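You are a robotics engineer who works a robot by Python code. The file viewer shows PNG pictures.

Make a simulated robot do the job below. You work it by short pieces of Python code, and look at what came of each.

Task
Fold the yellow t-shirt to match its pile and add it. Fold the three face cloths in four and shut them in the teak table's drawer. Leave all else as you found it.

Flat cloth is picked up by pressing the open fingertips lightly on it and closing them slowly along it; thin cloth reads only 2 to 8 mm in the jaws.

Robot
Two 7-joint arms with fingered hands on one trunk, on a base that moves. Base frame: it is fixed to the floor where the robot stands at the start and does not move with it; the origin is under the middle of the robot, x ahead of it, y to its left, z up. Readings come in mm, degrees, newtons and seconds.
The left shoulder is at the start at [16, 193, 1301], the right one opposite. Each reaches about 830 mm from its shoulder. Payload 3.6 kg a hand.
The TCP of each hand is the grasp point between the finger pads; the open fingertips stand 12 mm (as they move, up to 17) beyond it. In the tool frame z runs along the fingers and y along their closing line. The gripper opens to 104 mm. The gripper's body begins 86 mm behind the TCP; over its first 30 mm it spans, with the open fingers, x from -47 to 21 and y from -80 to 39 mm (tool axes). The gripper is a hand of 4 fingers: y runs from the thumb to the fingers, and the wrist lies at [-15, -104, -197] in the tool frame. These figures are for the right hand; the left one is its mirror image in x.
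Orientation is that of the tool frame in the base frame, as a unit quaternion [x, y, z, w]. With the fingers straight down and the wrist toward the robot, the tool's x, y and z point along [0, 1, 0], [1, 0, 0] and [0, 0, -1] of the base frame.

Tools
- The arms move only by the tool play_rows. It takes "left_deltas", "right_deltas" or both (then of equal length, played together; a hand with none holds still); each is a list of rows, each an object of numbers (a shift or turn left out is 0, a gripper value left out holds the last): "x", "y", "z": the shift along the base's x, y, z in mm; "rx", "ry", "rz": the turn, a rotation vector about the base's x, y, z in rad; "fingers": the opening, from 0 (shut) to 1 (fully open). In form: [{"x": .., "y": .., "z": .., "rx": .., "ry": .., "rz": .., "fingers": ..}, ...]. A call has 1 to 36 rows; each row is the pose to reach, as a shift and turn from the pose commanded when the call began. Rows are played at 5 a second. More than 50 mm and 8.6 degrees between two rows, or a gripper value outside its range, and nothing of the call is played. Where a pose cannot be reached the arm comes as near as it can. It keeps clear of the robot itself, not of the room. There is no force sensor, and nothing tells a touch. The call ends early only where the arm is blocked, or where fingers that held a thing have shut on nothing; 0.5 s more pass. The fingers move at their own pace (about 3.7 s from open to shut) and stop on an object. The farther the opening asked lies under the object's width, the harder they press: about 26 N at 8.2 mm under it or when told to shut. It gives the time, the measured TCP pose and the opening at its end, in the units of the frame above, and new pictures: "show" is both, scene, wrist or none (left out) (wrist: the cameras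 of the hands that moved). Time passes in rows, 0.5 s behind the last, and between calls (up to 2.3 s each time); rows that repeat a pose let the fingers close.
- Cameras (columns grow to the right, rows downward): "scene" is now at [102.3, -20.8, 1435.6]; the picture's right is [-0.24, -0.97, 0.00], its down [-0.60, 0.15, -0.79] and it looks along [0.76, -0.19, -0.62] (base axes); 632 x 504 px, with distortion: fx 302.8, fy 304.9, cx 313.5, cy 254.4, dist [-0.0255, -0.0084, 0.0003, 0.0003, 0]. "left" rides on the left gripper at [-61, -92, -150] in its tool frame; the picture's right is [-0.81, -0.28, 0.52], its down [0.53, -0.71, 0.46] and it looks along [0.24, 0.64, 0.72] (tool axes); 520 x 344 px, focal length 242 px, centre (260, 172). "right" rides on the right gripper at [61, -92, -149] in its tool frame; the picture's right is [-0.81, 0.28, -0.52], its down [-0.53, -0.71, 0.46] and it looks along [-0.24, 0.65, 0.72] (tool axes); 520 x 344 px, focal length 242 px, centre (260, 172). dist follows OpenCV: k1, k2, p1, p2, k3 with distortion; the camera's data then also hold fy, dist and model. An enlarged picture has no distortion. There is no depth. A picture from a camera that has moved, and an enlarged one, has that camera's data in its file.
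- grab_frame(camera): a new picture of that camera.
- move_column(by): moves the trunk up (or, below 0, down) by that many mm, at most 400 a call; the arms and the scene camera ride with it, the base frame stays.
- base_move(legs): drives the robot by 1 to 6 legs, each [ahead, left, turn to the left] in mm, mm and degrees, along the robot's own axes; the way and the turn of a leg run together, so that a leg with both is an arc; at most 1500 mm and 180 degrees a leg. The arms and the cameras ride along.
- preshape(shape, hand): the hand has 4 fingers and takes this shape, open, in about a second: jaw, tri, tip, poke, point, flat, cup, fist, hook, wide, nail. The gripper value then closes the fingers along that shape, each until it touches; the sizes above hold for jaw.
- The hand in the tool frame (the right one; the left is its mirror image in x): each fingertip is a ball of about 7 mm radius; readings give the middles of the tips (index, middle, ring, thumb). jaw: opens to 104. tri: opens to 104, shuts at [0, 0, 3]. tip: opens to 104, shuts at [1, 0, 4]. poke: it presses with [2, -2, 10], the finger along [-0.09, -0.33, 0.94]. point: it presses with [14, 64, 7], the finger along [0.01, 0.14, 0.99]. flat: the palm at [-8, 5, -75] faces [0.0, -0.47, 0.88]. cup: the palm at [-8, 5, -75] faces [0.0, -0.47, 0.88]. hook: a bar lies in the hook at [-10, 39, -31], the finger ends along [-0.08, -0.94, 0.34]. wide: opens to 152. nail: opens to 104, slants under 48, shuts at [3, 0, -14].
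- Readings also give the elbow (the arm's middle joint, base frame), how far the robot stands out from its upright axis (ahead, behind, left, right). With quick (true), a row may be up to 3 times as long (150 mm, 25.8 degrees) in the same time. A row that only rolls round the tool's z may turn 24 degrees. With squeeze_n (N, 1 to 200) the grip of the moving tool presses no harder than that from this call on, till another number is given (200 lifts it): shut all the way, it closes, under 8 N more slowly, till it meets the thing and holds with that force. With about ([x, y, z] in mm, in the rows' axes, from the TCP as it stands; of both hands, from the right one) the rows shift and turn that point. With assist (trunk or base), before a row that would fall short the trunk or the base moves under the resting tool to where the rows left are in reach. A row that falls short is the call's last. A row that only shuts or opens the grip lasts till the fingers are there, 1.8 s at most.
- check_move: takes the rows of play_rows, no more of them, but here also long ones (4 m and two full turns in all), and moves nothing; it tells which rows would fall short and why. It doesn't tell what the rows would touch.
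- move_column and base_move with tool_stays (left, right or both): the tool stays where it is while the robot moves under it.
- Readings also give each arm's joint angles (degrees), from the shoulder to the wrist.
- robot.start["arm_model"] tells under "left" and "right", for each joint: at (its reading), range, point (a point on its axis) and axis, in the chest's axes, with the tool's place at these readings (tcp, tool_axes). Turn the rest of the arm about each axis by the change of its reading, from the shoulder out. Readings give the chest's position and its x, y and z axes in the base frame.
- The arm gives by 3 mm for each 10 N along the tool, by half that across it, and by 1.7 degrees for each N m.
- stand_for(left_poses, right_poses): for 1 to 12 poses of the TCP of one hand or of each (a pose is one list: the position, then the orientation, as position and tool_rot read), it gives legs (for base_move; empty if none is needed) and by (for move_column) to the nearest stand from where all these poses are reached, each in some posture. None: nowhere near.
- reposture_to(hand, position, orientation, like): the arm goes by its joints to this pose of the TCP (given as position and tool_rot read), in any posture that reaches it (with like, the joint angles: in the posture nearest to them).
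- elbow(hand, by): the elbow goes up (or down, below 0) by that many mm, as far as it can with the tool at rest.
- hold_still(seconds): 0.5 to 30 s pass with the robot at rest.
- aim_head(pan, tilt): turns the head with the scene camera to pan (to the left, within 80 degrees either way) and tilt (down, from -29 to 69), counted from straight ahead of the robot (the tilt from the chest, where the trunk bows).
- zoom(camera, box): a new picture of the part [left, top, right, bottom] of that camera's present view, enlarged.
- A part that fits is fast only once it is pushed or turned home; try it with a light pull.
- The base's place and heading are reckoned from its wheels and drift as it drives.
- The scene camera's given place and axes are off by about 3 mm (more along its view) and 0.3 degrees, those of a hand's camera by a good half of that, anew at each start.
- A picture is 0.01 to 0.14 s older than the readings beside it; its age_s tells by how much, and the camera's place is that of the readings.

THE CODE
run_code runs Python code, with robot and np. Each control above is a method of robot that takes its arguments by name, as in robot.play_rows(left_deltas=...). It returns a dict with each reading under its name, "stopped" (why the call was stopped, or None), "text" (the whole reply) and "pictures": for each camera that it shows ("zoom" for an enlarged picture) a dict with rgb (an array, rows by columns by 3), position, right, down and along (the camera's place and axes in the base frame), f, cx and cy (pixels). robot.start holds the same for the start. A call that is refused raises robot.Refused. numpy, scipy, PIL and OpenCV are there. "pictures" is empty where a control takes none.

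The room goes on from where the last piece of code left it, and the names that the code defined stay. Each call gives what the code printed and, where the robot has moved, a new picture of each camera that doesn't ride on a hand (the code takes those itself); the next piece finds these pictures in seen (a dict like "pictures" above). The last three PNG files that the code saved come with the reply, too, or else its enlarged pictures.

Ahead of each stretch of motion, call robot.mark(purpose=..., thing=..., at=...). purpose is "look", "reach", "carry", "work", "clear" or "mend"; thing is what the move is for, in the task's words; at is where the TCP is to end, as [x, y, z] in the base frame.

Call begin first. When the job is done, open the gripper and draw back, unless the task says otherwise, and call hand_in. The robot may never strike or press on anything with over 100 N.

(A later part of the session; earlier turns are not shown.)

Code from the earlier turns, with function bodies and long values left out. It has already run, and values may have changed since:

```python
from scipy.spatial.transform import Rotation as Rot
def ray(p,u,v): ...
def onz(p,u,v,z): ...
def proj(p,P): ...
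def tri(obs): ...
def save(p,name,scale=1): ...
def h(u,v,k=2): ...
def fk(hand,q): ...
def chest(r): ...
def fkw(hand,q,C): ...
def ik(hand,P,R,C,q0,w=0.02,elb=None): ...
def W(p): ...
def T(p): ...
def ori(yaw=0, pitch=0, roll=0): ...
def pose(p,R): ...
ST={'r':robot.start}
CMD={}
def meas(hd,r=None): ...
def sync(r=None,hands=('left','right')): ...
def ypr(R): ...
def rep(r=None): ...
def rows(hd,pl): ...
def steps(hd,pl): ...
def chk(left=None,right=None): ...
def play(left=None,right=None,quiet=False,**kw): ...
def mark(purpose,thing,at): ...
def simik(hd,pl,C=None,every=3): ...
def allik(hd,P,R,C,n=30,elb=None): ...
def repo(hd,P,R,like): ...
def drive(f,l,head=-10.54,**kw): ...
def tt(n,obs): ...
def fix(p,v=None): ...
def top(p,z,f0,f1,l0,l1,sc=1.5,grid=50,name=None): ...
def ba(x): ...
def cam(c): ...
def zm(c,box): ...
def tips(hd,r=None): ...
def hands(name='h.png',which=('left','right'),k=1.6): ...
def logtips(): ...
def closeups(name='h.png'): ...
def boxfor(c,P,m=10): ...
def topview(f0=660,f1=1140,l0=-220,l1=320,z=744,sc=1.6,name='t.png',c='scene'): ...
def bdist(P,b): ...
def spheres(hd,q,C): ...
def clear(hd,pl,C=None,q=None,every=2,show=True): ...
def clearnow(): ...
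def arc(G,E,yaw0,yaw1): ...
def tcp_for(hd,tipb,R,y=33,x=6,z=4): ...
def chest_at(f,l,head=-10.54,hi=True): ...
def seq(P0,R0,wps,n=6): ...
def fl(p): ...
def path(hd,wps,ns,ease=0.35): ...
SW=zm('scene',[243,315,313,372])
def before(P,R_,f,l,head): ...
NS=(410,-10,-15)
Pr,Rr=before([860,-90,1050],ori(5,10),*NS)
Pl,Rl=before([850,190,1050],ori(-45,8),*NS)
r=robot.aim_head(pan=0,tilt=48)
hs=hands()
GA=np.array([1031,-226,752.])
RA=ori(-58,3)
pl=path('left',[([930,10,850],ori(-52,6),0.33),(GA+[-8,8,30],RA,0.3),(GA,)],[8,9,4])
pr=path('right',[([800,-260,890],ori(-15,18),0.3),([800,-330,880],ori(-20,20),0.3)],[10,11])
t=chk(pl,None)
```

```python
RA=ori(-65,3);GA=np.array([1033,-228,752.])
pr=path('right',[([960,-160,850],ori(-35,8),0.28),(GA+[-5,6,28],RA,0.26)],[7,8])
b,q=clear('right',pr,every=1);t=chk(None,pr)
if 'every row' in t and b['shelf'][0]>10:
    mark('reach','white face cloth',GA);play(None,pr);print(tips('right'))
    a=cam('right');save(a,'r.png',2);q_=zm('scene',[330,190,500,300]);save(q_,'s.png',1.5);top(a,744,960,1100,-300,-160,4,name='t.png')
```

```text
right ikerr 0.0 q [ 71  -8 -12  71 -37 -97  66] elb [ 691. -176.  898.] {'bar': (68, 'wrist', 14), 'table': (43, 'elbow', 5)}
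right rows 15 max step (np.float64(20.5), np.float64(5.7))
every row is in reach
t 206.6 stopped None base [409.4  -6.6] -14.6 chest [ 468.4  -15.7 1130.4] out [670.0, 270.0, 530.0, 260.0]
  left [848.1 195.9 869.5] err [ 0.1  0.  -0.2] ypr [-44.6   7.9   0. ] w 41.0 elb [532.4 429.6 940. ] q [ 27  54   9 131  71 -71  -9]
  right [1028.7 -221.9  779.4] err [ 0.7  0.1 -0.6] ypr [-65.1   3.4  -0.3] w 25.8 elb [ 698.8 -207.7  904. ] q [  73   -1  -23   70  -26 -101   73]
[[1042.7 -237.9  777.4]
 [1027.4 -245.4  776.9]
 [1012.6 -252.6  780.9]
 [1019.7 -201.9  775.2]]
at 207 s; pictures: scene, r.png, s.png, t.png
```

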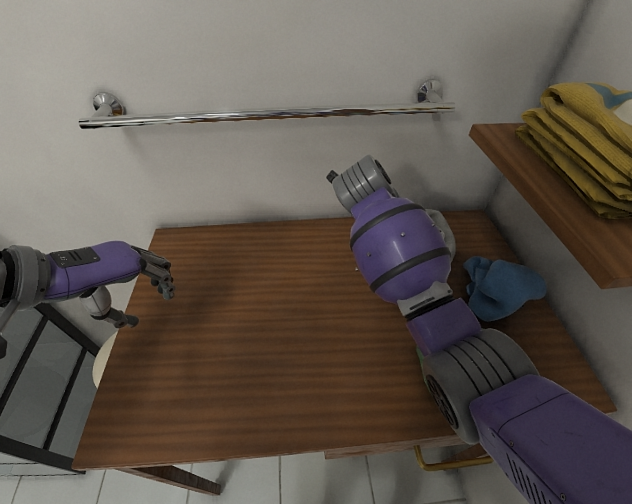

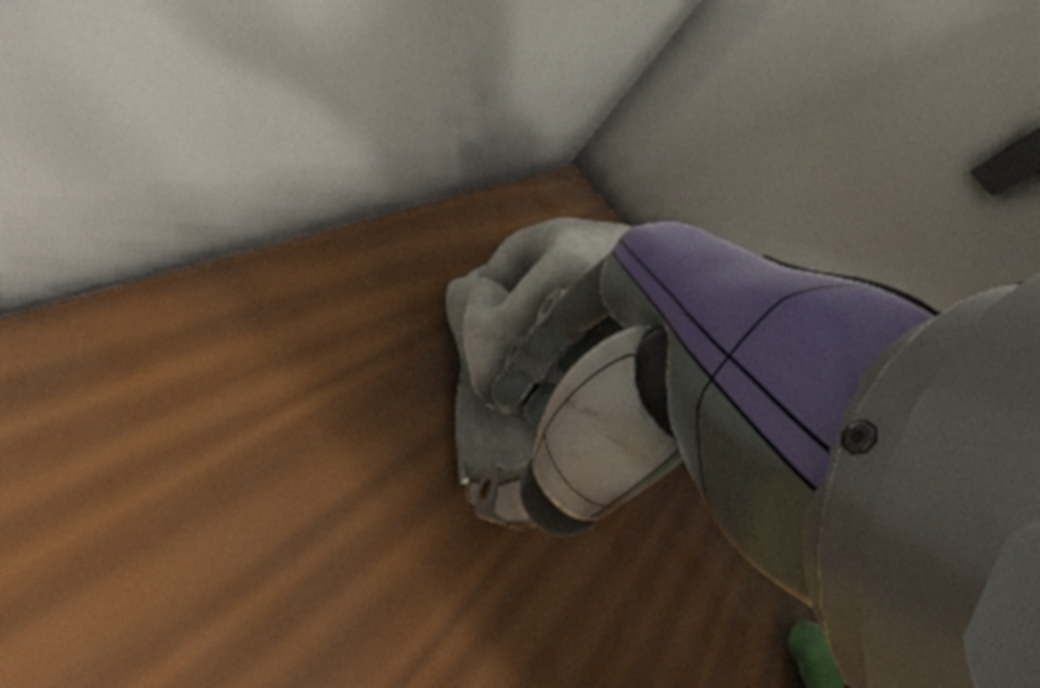

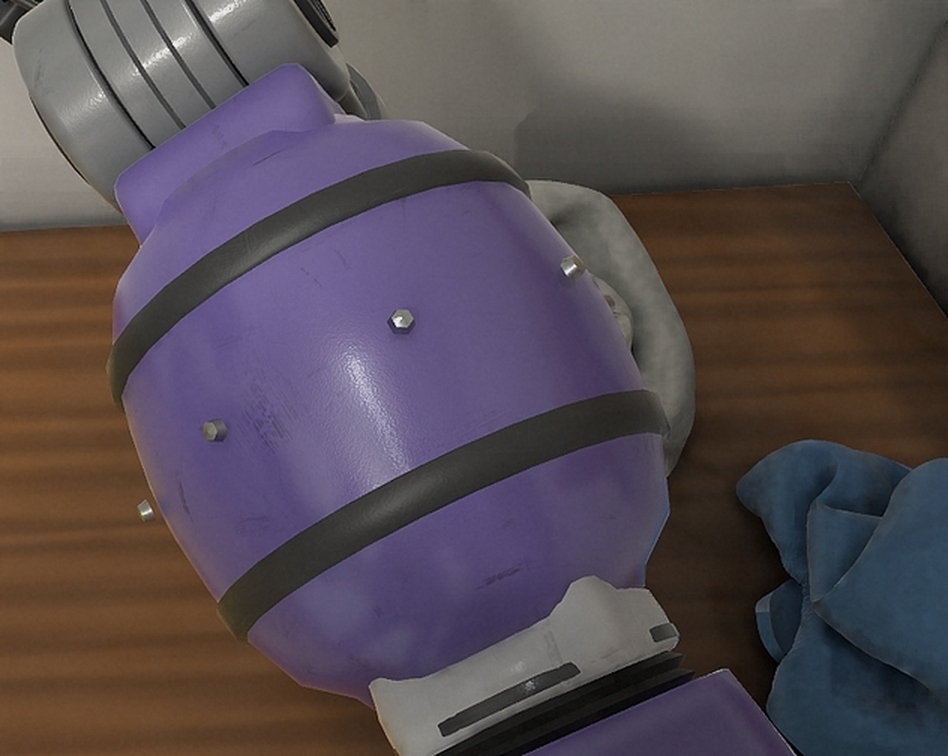

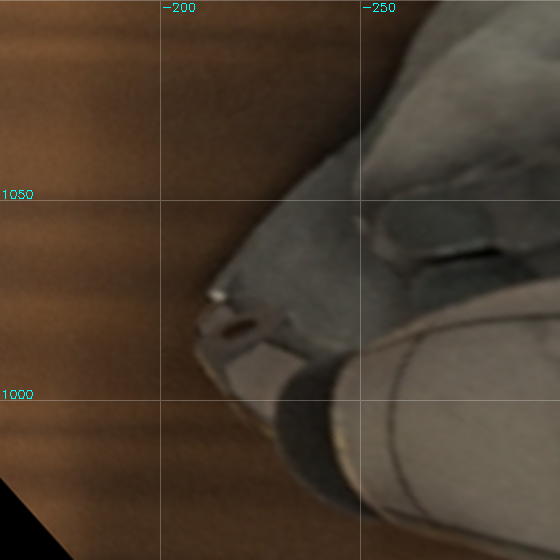

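```python
GA=np.array([1030,-225,751.]);u=RA[:,1]*[1,1,0]
pr=path('right',[(GA+[0,0,7],ori(-68,2)),(GA,),(GA+u*4,ori(-68,0),0.0),(None,None,0.0)],[3,2,7,2])
play(None,pr);a=zm('right',[160,130,320,310]);save(a,'c.png',1.5)
if ST['r']['right_gripper_width']>1:
    pr=path('right',[([1020,-200,790],ori(-62,4)),([960,-90,880],ori(-35,10))],[4,9]);b,q=clear('right',pr)
    mark('carry','white face cloth',pr[-1][0]);play(None,pr);hs=hands()
```

```text
t 209.8 stopped None base [409.4  -6.6] -14.6 chest [ 468.   -15.5 1129.9] out [680.0, 270.0, 530.0, 260.0]
  left [847.7 196.1 869.7] err [-0.2  0.2  0. ] ypr [-44.6   8.   -0. ] w 41.0 elb [532.4 429.6 940. ] q [ 27  54   9 131  71 -71  -9]
  right [1033.1 -228.3  753.6] err [1.4 0.3 2.6] ypr [-68.1   0.9  -0.1] w 6.1 elb [ 704.2 -214.8  910. ] q [ 75   0 -24  64 -21 -98  78]
right ikerr 0.0 q [  68   -4  -38  104  -26 -113   53] elb [ 675. -186.  882.] {'shelf': (55, 'elbow', 0), 'bar': (68, 'wrist', 0), 'table': (42, 'knuckle', 0)}
STOPPED time_s: 211.7
left_position: [869.3, 37.6, 869.7]
left_tool_rot: [0.952, 0.299, 0.021, 0.066]
left_gripper_width: 41.0
left_shape: jaw
left_fingertips: [[-5.9, 27.3, 3.9], [10.8, 27.5, 4.3], [26.9, 27.7, 0.4], [0.4, -29.3, 2.7]]
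left_joint angles: [27.2, 54.3, 9.3, 131.3, 70.9, -70.8, -9.1]
left_elbow: [602.0, 325.0, 940.0]
right_position: [952.9, -339.5, 826.6]
right_tool_rot: [0.97, 0.238, 0.015, 0.055]
right_gripper_width: 0.0
right_shape: jaw
right_fingertips: [[8.3, 3.1, -0.3], [-11.7, 3.4, 2.3], [-27.8, 4.0, -0.4], [-0.5, 12.9, -2.8]]
right_joint angles: [69.9, 0.0, -32.5, 88.2, -24.0, -108.6, 66.0]
right_elbow: [635.0, -330.0, 890.0]
right joints allow a turn about the tool's z of: [50.0, -180.0]
trunk travel left (down, up): [-352.0, 184.0]
robot x, y, heading: [401.2, -81.4, -14.6]
stands out: [640.0, 270.0, 530.0, 260.0]
chest position: [457.4, -101.0, 1129.8]
chest axes: [[0.825, -0.2152, -0.5225], [0.2524, 0.9676, -0.0001], [0.5056, -0.1318, 0.8526]]
head pan, tilt: [0.0, 48.1]
stopped in row 8 (right hand): the held thing left the tool; the commanded pose is now the measured one
t 211.7 stopped stopped in row 8 (right hand): the held thing left the tool; the commanded pose is now the measured one base [409.3  -6.6] -14.6 chest [ 468.2  -15.6 1129.8] out [640.0, 270.0, 530.0, 260.0]
  left [847.8 196.  869.7] err [-0.2  0.1  0. ] ypr [-44.6   7.9   0. ] w 41.0 elb [532.4 429.6 940. ] q [ 27  54   9 131  71 -71  -9]
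  right [ 998.9 -159.5  826.6] err [0. 0. 0.] ypr [-51.9   6.5   0.2] w 0.0 elb [ 684.7 -208.3  890. ] q [  70    0  -32   88  -24 -109   66]
at 212 s; pictures: scene, c.png, h.png
```

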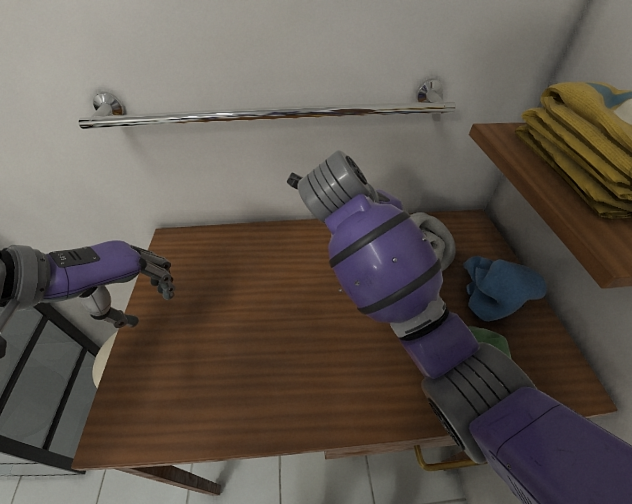

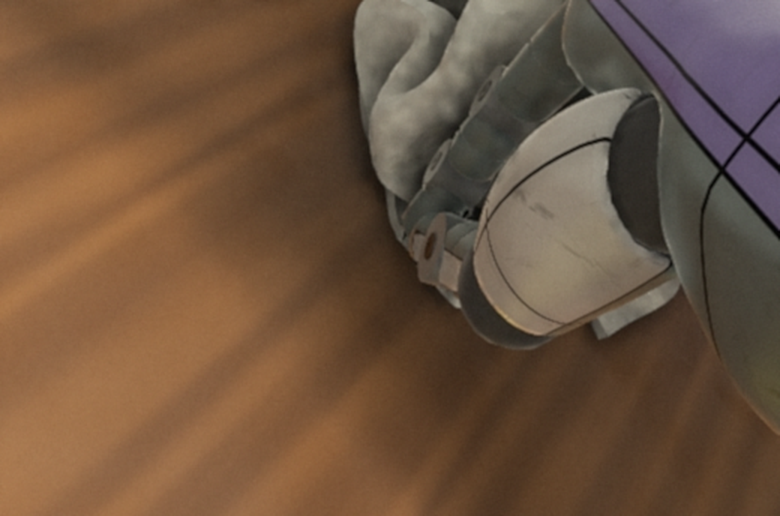

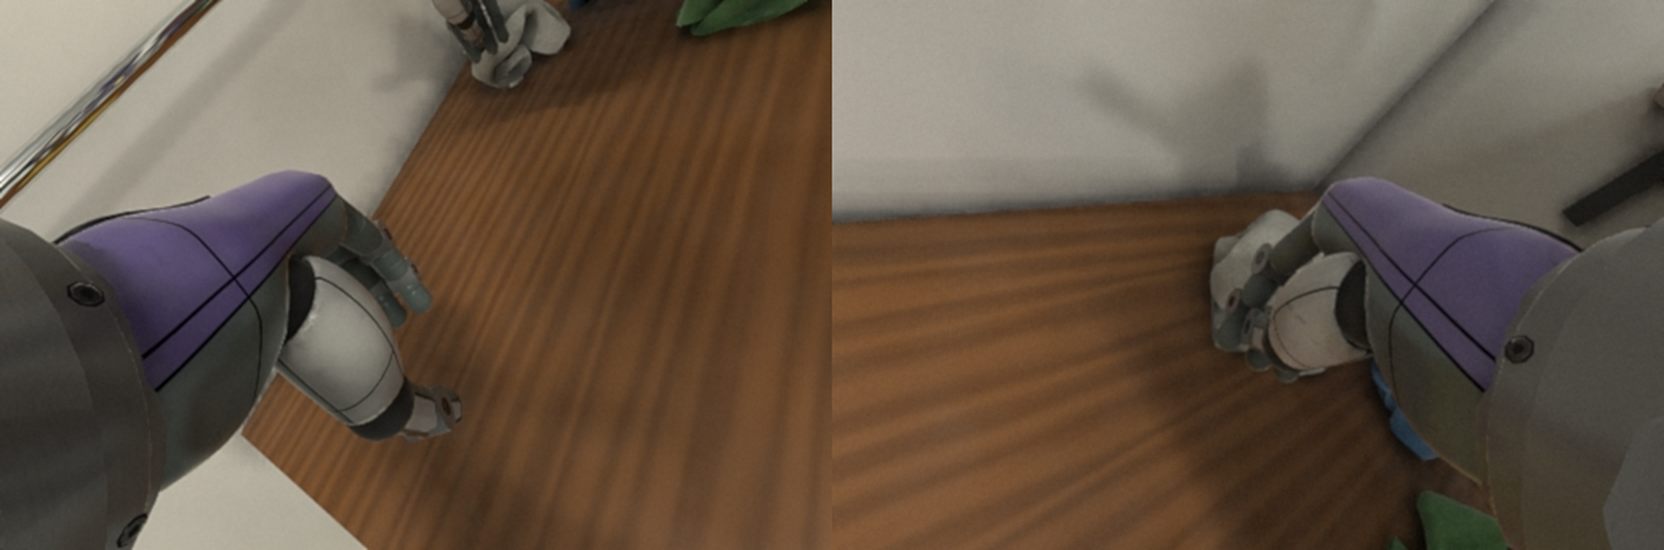

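```python
a=zm('right',[200,110,340,260]);b=zm('left',[265,0,375,75]);save(np.hstack([a['rgb'],b['rgb']]),'c.png',1.6)
save(np.hstack([top(x,745,950,1110,-320,-160,4) for x in (a,b)]),'t.png')
```

```text
at 212 s; pictures: c.png, t.png
```

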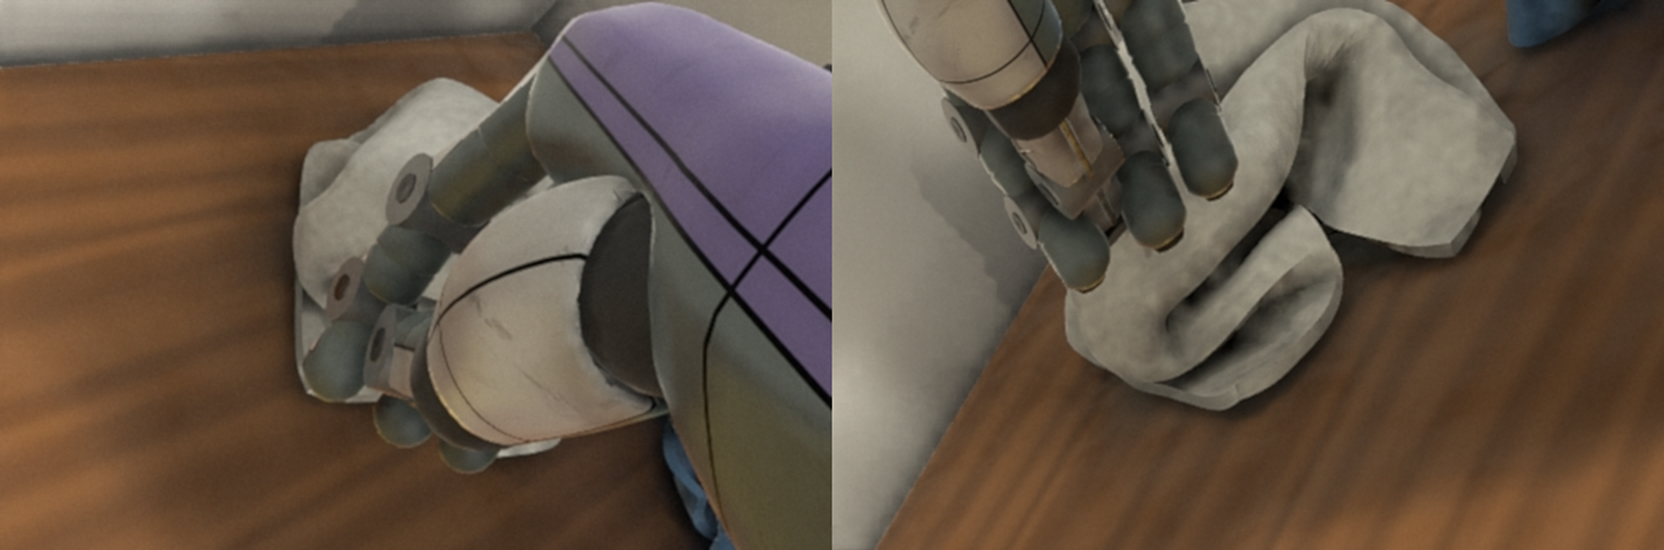

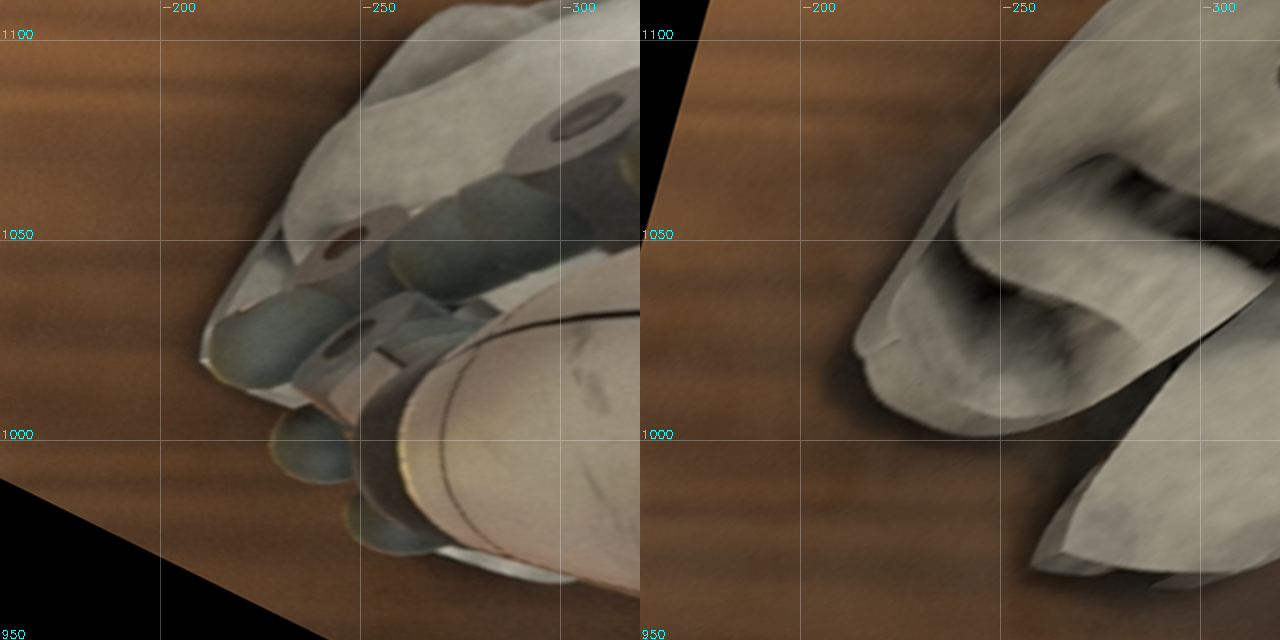

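```python
RA=ori(-68,1);GA=np.array([1031,-236,753.]);u=RA[:,1]*[1,1,0]
CMD['right'][2]=0.0
pr=path('right',[([1015,-205,812],ori(-62,4),0.25),(GA+[0,0,32],RA,0.36),(GA+[0,0,6],),(GA,),(GA+u*2+[0,0,-1.5],ori(-68,0),0.0),(None,None,0.0)],[6,4,4,2,9,2])
b,q=clear('right',pr);t=chk(None,pr)
mark('mend','white face cloth',GA);play(None,pr[:16]);print(tips('right'));a=zm('right',[160,130,320,310]);b=zm('left',[265,0,375,75]);save(np.hstack([a['rgb'],b['rgb']]),'a.png',1.5)
play(None,pr[16:]);print(tips('right'));a=zm('right',[160,130,320,310]);b=zm('left',[265,0,375,75]);save(np.hstack([a['rgb'],b['rgb']]),'c.png',1.5)
```

```text
right ikerr 0.0 q [ 74   1 -22  64 -21 -98  77] elb [ 702. -219.  907.] {'shelf': (48, 'elbow', 10), 'bar': (57, 'wrist', 10), 'table': (34, 'knuckle', 24)}
right rows 27 max step (np.float64(13.4), np.float64(1.7))
every row is in reach
t 215.4 stopped None base [409.4  -6.6] -14.6 chest [ 467.3  -15.3 1130. ] out [680.0, 270.0, 530.0, 260.0]
  left [847.1 196.3 869.8] err [-0.9  0.3  0.1] ypr [-44.6   8.   -0. ] w 41.0 elb [532.4 429.6 940. ] q [ 27  54   9 131  71 -71  -9]
  right [1032.3 -236.1  760.1] err [ 1.3 -0.1  7.1] ypr [-68.1   2.    0.5] w 37.6 elb [ 700.1 -214.6  905. ] q [ 74   0 -22  66 -24 -98  77]
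[[1047.  -255.7  757.6]
 [1031.5 -263.6  756.9]
 [1016.7 -271.3  761. ]
 [1022.4 -211.5  756.1]]
t 218.1 stopped None base [409.4  -6.6] -14.6 chest [ 467.1  -15.3 1129.9] out [680.0, 270.0, 530.0, 260.0]
  left [847.  196.1 870. ] err [-1.   0.2  0.3] ypr [-44.6   8.   -0. ] w 41.0 elb [532.4 429.6 940. ] q [ 27  54   9 131  71 -71  -9]
  right [1033.4 -238.6  759.9] err [ 1.6 -0.7  8.4] ypr [-68.2   0.5   0.5] w 0.0 elb [ 702.4 -216.2  908. ] q [ 74   0 -21  65 -23 -98  76]
[[1042.6 -244.2  757. ]
 [1025.3 -247.3  755.5]
 [1007.3 -249.3  759.5]
 [1031.7 -238.4  758.3]]
at 218 s; pictures: scene, a.png, c.png
```

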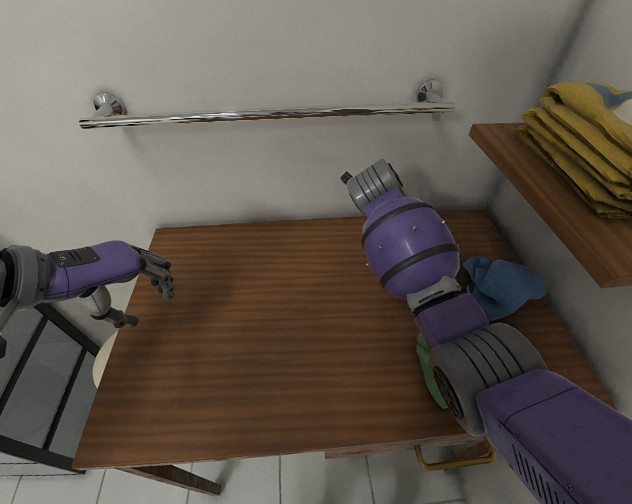

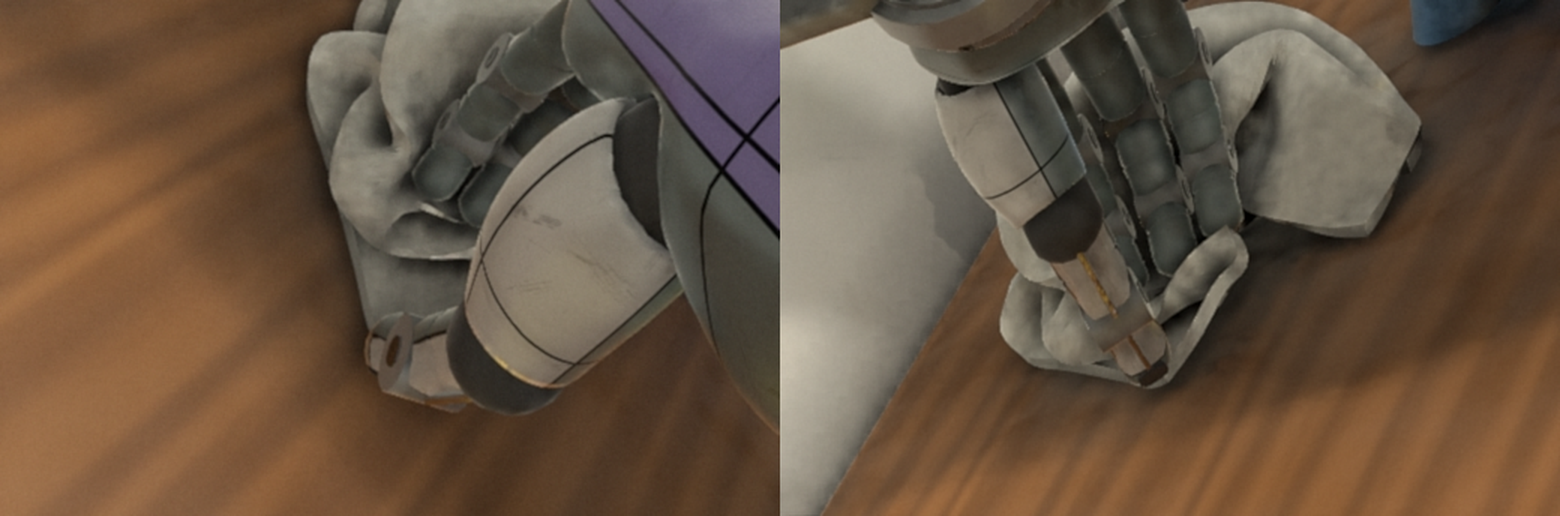

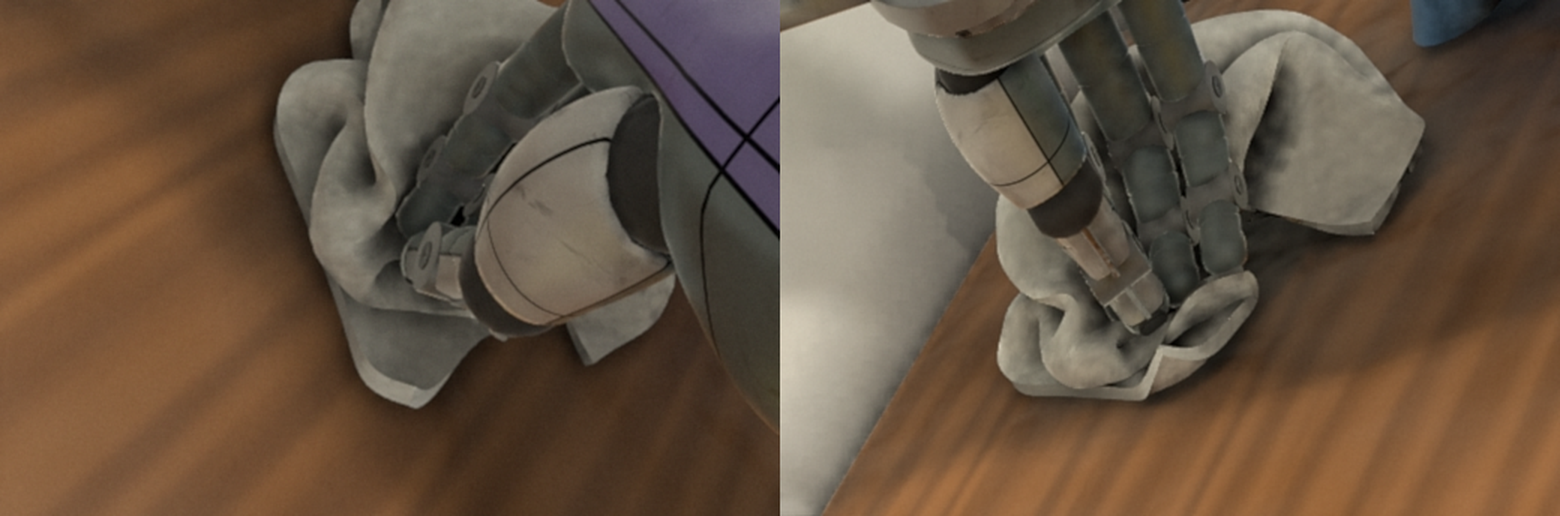

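```python
pr=path('right',[([1033,-236,775],None,0.15),([1020,-205,815],ori(-66,8),0.5)],[3,7])
play(None,pr);a=zm('right',[170,110,340,280]);b=zm('left',[265,0,375,75]);save(np.hstack([a['rgb'],b['rgb']]),'c.png',1.6)
save(np.hstack([top(x,745,950,1130,-320,-140,3.5) for x in (a,b)]),'t.png')
```

```text
t 220.6 stopped None base [409.3  -6.6] -14.6 chest [ 468.3  -15.7 1129.8] out [660.0, 270.0, 530.0, 260.0]
  left [847.9 195.8 869.7] err [-0.1 -0.1  0. ] ypr [-44.6   7.9   0. ] w 41.0 elb [532.4 429.6 940. ] q [ 27  54   9 131  71 -71  -9]
  right [1019.5 -205.3  815. ] err [-0.5 -0.3  0. ] ypr [-66.1   8.2   0.1] w 50.2 elb [ 701.4 -205.2  907. ] q [  74   -1  -29   76  -28 -108   75]
at 221 s; pictures: scene, c.png, t.png
```

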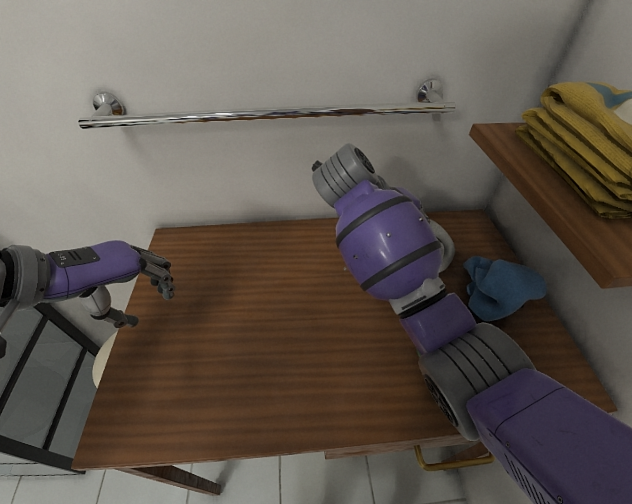

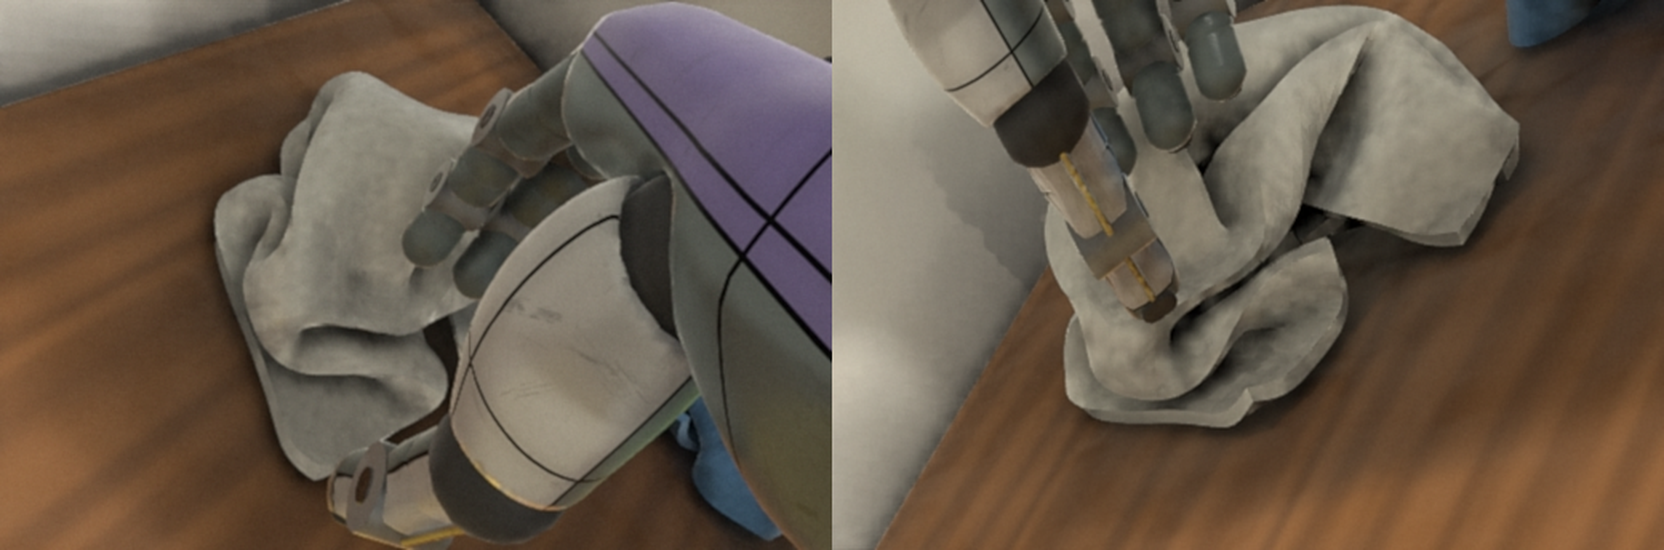

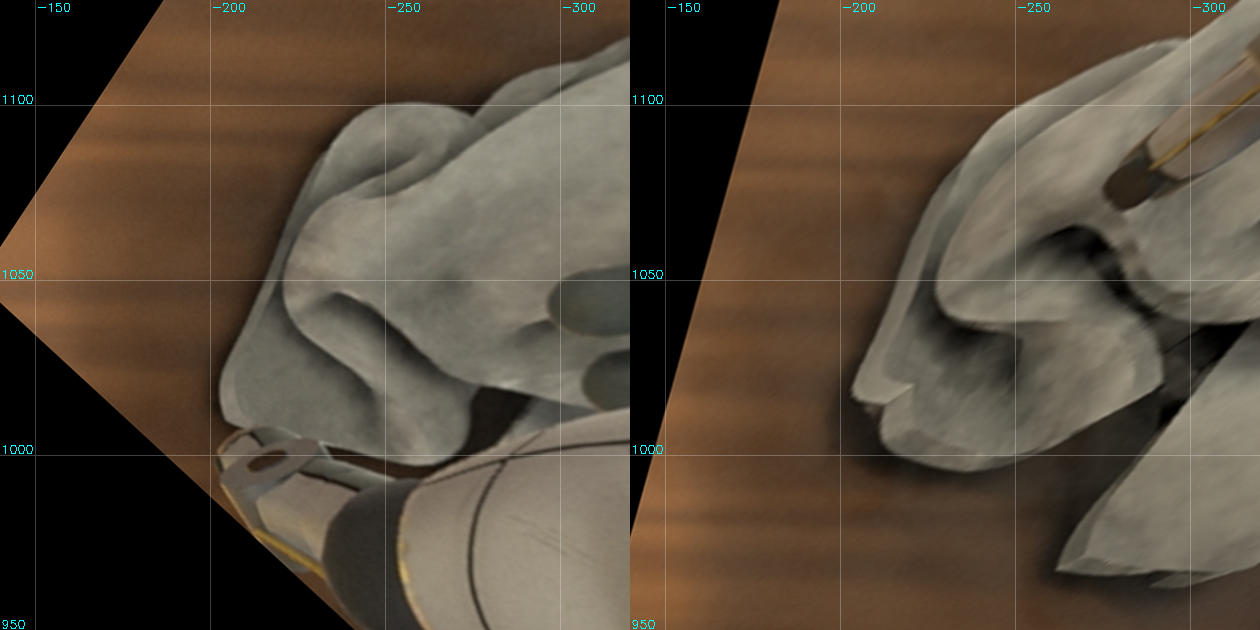

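```python
RA=ori(-68,8);GA=np.array([1050,-234,756.5]);u=RA[:,1]*[1,1,0]
pr=path('right',[(GA+[0,0,42],RA,0.5),(GA+[0,0,6],),(GA,),(GA+u*2+[0,0,0.5],ori(-68,12),0.0),(None,None,0.0)],[4,4,2,11,2])
b,q=clear('right',pr);t=chk(None,pr)
mark('reach','white face cloth',GA);play(None,pr);print(tips('right'));a=zm('right',[160,130,320,310]);b=zm('left',[265,0,375,75]);save(np.hstack([a['rgb'],b['rgb']]),'c.png',1.5)
```

```text
right ikerr 0.0 q [ 76  -2 -29  57 -30 -94  83] elb [ 710. -203.  916.] {'shelf': (43, 'elbow', 2), 'wallB': (66, 'cam', 4), 'bar': (48, 'wrist', 4), 'table': (44, 'knuckle', 10)}
right rows 23 max step (np.float64(14.4), np.float64(0.5))
every row is in reach
t 225.4 stopped None base [409.4  -6.6] -14.6 chest [ 467.9  -15.7 1129.9] out [690.0, 270.0, 530.0, 260.0]
  left [847.6 195.9 869.8] err [-0.4  0.   0.1] ypr [-44.6   8.   -0. ] w 41.0 elb [532.4 429.6 940. ] q [ 27  54   9 131  71 -71  -9]
  right [1051.4 -236.1  759.7] err [ 0.7 -0.2  2.7] ypr [-67.9  12.5   0.2] w 12.5 elb [ 709.8 -201.6  916. ] q [ 76  -2 -28  57 -31 -94  83]
[[1060.6 -246.7  759.5]
 [1046.9 -252.6  760.1]
 [1029.1 -256.8  761. ]
 [1050.8 -233.   759.8]]
at 225 s; pictures: scene, c.png
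```

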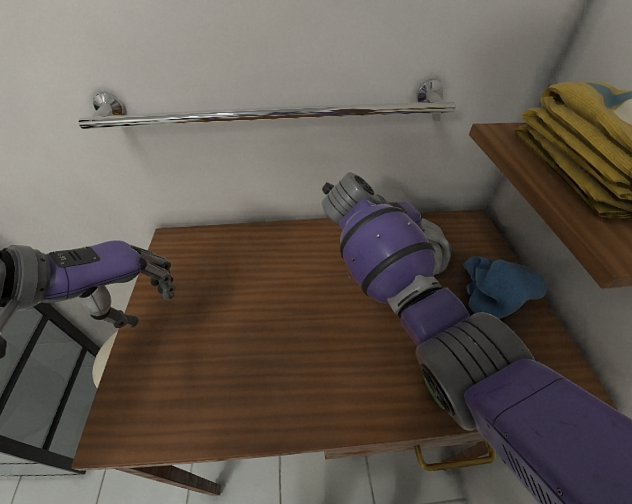

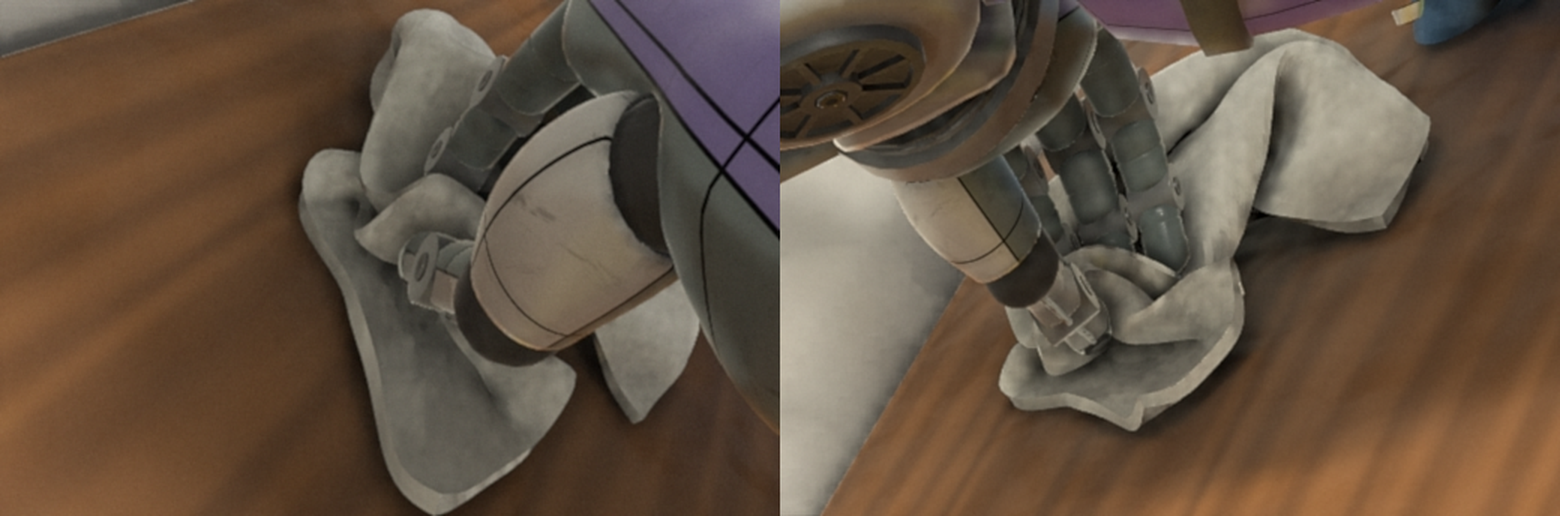

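```python
pr=path('right',[([1030,-190,810],ori(-55,14)),([960,-90,930],ori(-25,22)),([930,-20,1040],ori(0,34))],[5,8,7]);b,q=clear('right',pr);t=chk(None,pr)
if 'every row' in t:
    mark('carry','white face cloth',pr[-1][0]);play(None,pr);hs=hands()
```

```text
right ikerr 0.0 q [  77    1  -46  128  -14 -106   37] elb [ 710. -212.  917.] {'shelf': (46, 'elbow', 19), 'table': (54, 'knuckle', 0)}
right rows 20 max step (np.float64(23.1), np.float64(4.0))
every row is in reach
t 229.7 stopped None base [409.3  -6.6] -14.6 chest [ 468.3  -15.8 1130. ] out [550.0, 270.0, 530.0, 260.0]
  left [847.9 195.8 869.7] err [-0.1 -0.1  0. ] ypr [-44.6   7.9   0. ] w 41.0 elb [532.4 429.6 940. ] q [ 27  54   9 131  71 -71  -9]
  right [ 930.3  -20.3 1040.5] err [ 0.3 -0.3  0.5] ypr [-0.2 34.1  0.2] w 3.0 elb [ 709.3 -209.8  916. ] q [  77    1  -45  128  -15 -106   37]
at 230 s; pictures: scene, h.png
```

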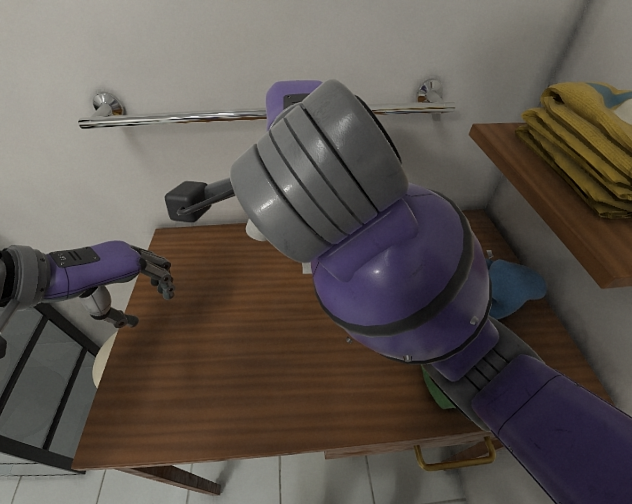

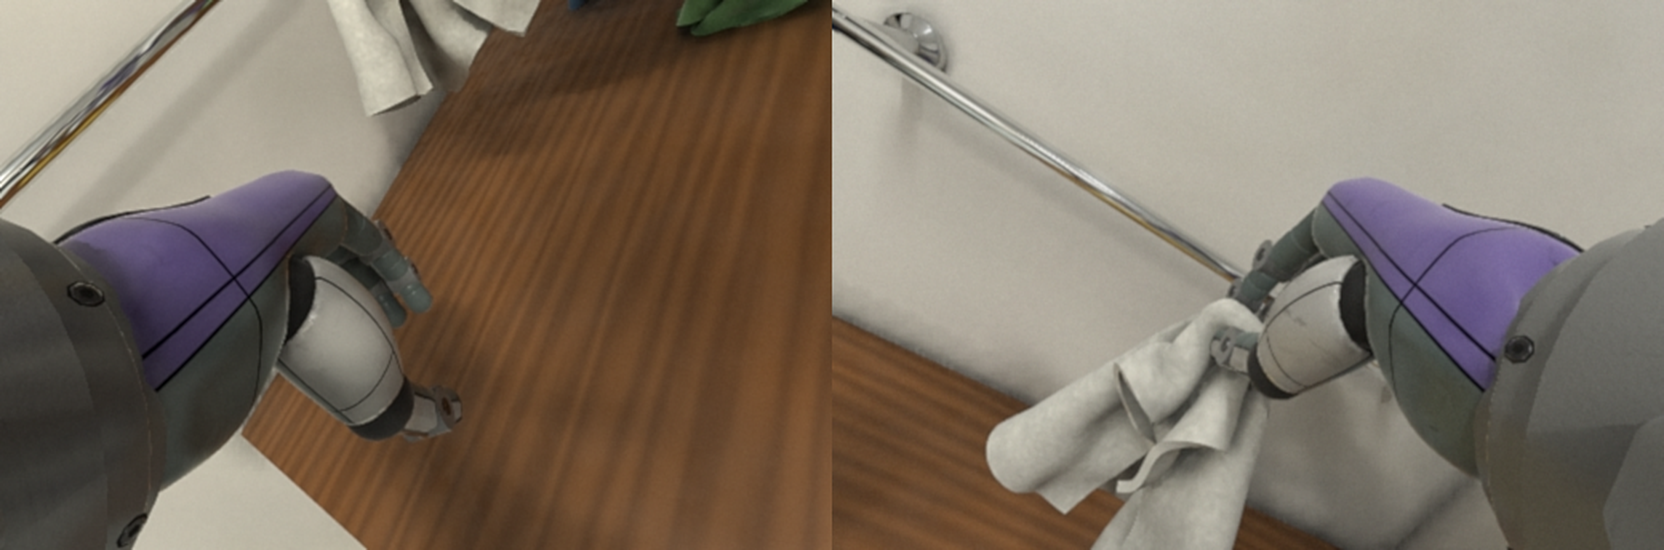

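```python
pl=path('left',[([850,170,900],ori(-55,45),0.45)],[8]);clear('left',pl);t=chk(pl,None)
if 'every row' in t:
    mark('reach','white face cloth',pl[-1][0]);play(pl,None)
    LA=cam('left');RA_=zm('right',[70,160,300,344]);save(LA,'l.png',2);save(RA_,'r.png',2)
```

```text
left ikerr 0.0 q [ 17  30  25 123 101 -62 -54] elb [471. 346. 858.] {}
left rows 8 max step (np.float64(5.8), np.float64(4.8))
every row is in reach
t 234.1 stopped None base [409.3  -6.6] -14.6 chest [ 468.4  -15.7 1130. ] out [550.0, 270.0, 470.0, 260.0]
  left [850.5 170.3 899.9] err [ 0.5  0.3 -0.1] ypr [-55.   45.1  -0.1] w 45.6 elb [468.7 356.7 866. ] q [ 16  33  24 123 103 -59 -55]
  right [ 930.4  -20.3 1040. ] err [ 0.4 -0.3 -0. ] ypr [-0.2 34.1  0.2] w 3.0 elb [ 709.3 -209.8  916. ] q [  77    1  -45  128  -15 -106   37]
at 234 s; pictures: scene, l.png, r.png
```

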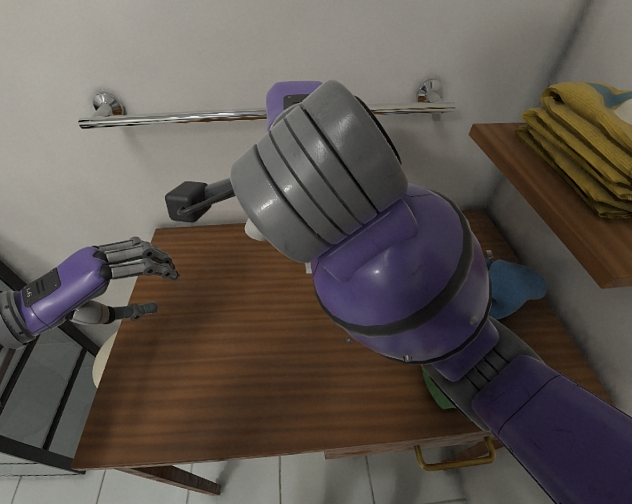

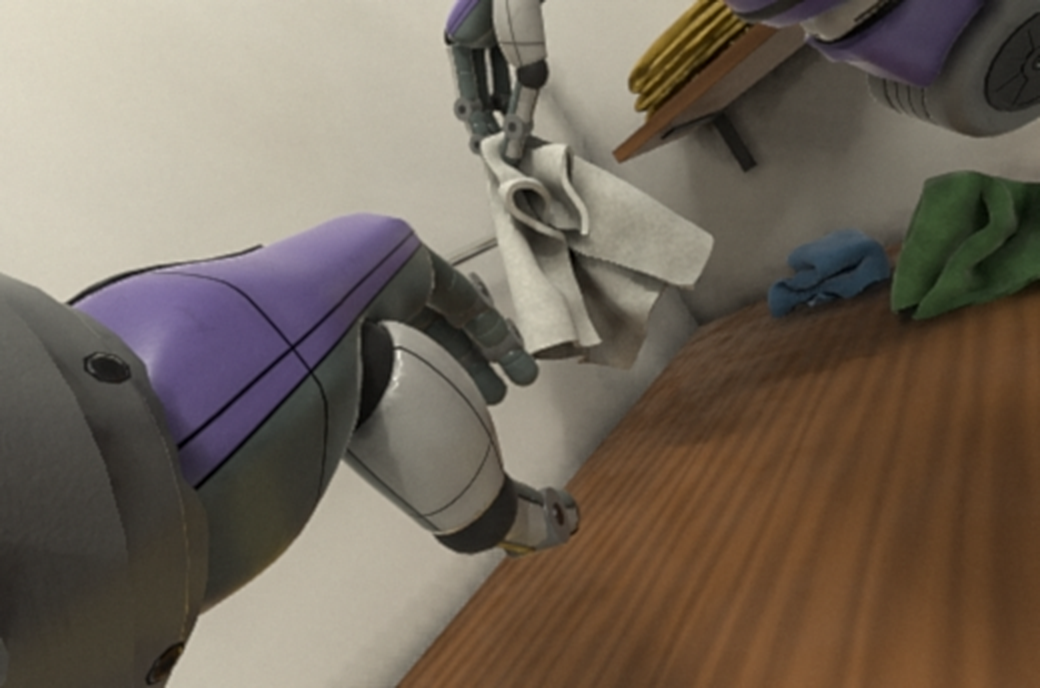

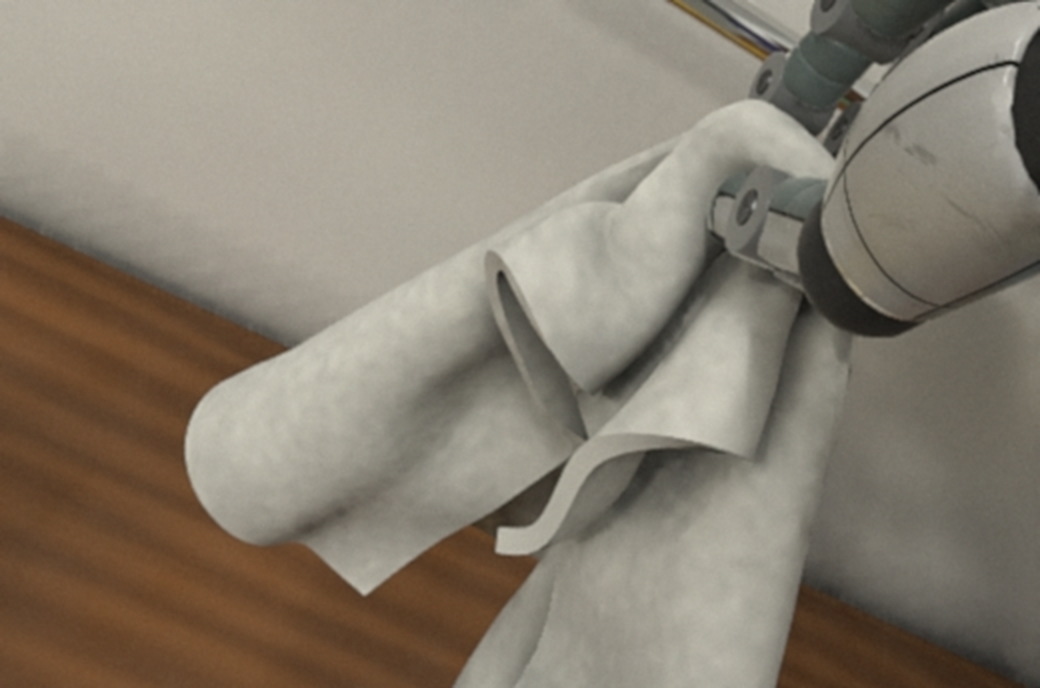

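```python
LZ=zm('left',[210,55,400,190]);save(LZ,'l.png',2.4)
```

```text
at 234 s; pictures: l.png
```

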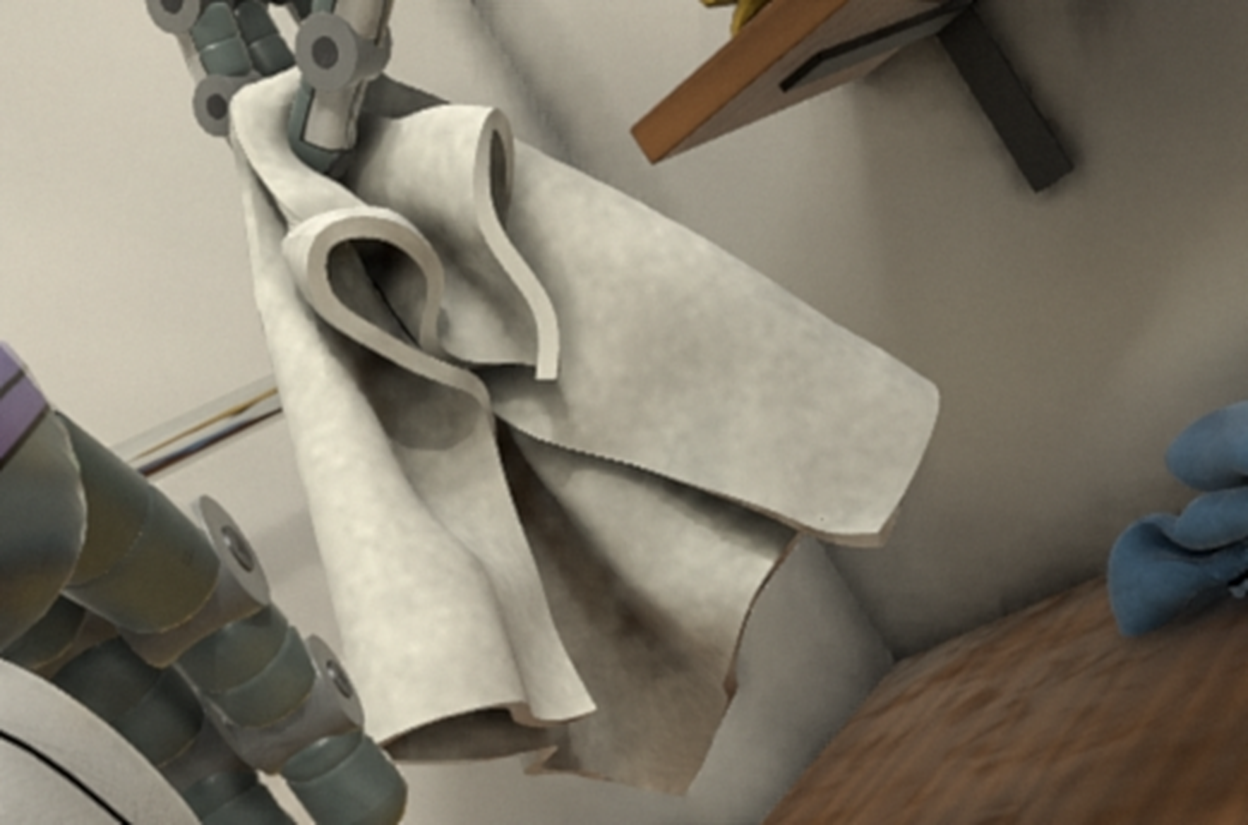

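```python
def epi(pa,uva,pb,curve):
    # point of a polyline in view b that meets the ray of uva in view a
    best=None;c=np.array(curve,float)
    for i in range(len(c)-1):
        for t_ in np.linspace(0,1,25):
            uv=c[i]+(c[i+1]-c[i])*t_;X,e=tri([(pa,*uva),(pb,*uv)])
            if best is None or e[0]<best[0]: best=(e[0],T(X))
    return best[1],round(best[0],1)
D=tt('D',[(LZ,*h(595,710,2.4)),(RA_,*h(366,596))]);A=tt('A',[(LZ,*h(547,378,2.4)),(RA_,*h(499,543))])
e1=[h(366,596),h(440,543),h(500,505),h(585,440)]
for uv in [(560,630),(525,530),(495,430)]: print('edge1',epi(LZ,h(*uv,2.4),RA_,e1))
e2=[h(366,596),h(310,545),h(250,543),h(200,505),h(185,450),h(205,395)]
for uv in [(560,720),(522,705),(450,718),(390,742)]: print('edge2',epi(LZ,h(*uv,2.4),RA_,e2))
print('B ray',[T(onz(LZ,*h(885,540,2.4),z)) for z in (880,900,920)],'C ray',[T(onz(LZ,*h(688,793,2.4),z)) for z in (800,820,840)],T(LZ['position']))
```

```text
D [941.5   1.  886.8] [1. 1.]
A [905.4  -6.  959.2] [1.2 1.2]
edge1 (array([937.7,  -1.5, 907.5]), 0.1)
edge1 (array([934.8,  -7.7, 932.4]), 0.0)
edge1 (array([927.8, -10.2, 956.4]), 0.0)
edge2 (array([943.4,  10.1, 889.8]), 0.0)
edge2 (array([937.6,  24.4, 899.5]), 0.0)
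edge2 (array([934.1,  49.5, 908.2]), 0.0)
edge2 (array([945.6,  57.8, 910.9]), 0.0)
B ray [array([891.1, -69.1, 880. ]), array([828. ,  45.9, 900. ]), array([764.9, 161. , 920. ])] C ray [array([1093.8, -195.4,  800. ]), array([1037.8, -128.2,  820. ]), array([981.9, -61. , 840. ])] [703.1 273.8 939.6]
at 234 s; pictures: none, as the robot has not moved
```

```python
def hs_ori(hd,d,el=0,tw=0):
    # handshake pose: tool z along heading d, raised by el; index finger on top
    z=np.array([np.cos(np.radians(d)),np.sin(np.radians(d)),0.]);left=np.array([-z[1],z[0],0.])
    z=z*np.cos(np.radians(el))+np.array([0,0,1.])*np.sin(np.radians(el))
    y=left if hd=='left' else -left
    R_=np.array([np.cross(y,z),y,z]).T
    return R_@Rot.from_euler('z',tw,degrees=True).as_matrix()
pr=path('right',[([905,60,1070],ori(55,30))],[13]);pl=path('left',[([880,265,880],hs_ori('left',-75,-20),0.35)],[13])
b,q=clear('right',pr);clear('left',pl);t=chk(pl,pr);simik('left',pl)
```

```text
right ikerr 0.0 q [ 82   2 -28 118  46 -86   5] elb [ 727. -226.  939.] {'shelf': (20, 'elbow', 12)}
left ikerr 0.0 q [  7  41  28 112 103 -45  20] elb [443. 395. 903.] {}
left rows 13 max step (np.float64(9.2), np.float64(6.4))
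right rows 13 max step (np.float64(8.0), np.float64(4.2))
every row is in reach
0 [ 15.  33.  25. 122. 103. -58. -50.] 0.0 elb [465.5 356.4 866.2]
3 [ 13.  33.  26. 119. 104. -55. -34.] 0.0 elb [458.4 360.1 869.9]
6 [ 12.  35.  28. 116. 105. -52. -18.] 0.0 elb [452.9 368.3 877.1]
9 [ 10.  38.  28. 113. 104. -48.  -0.] 0.0 elb [448.1 380.3 888.2]
12 [  7.  41.  28. 112. 103. -45.  20.] 0.0 elb [443.1 395.  903.4]
at 234 s; pictures: scene
```

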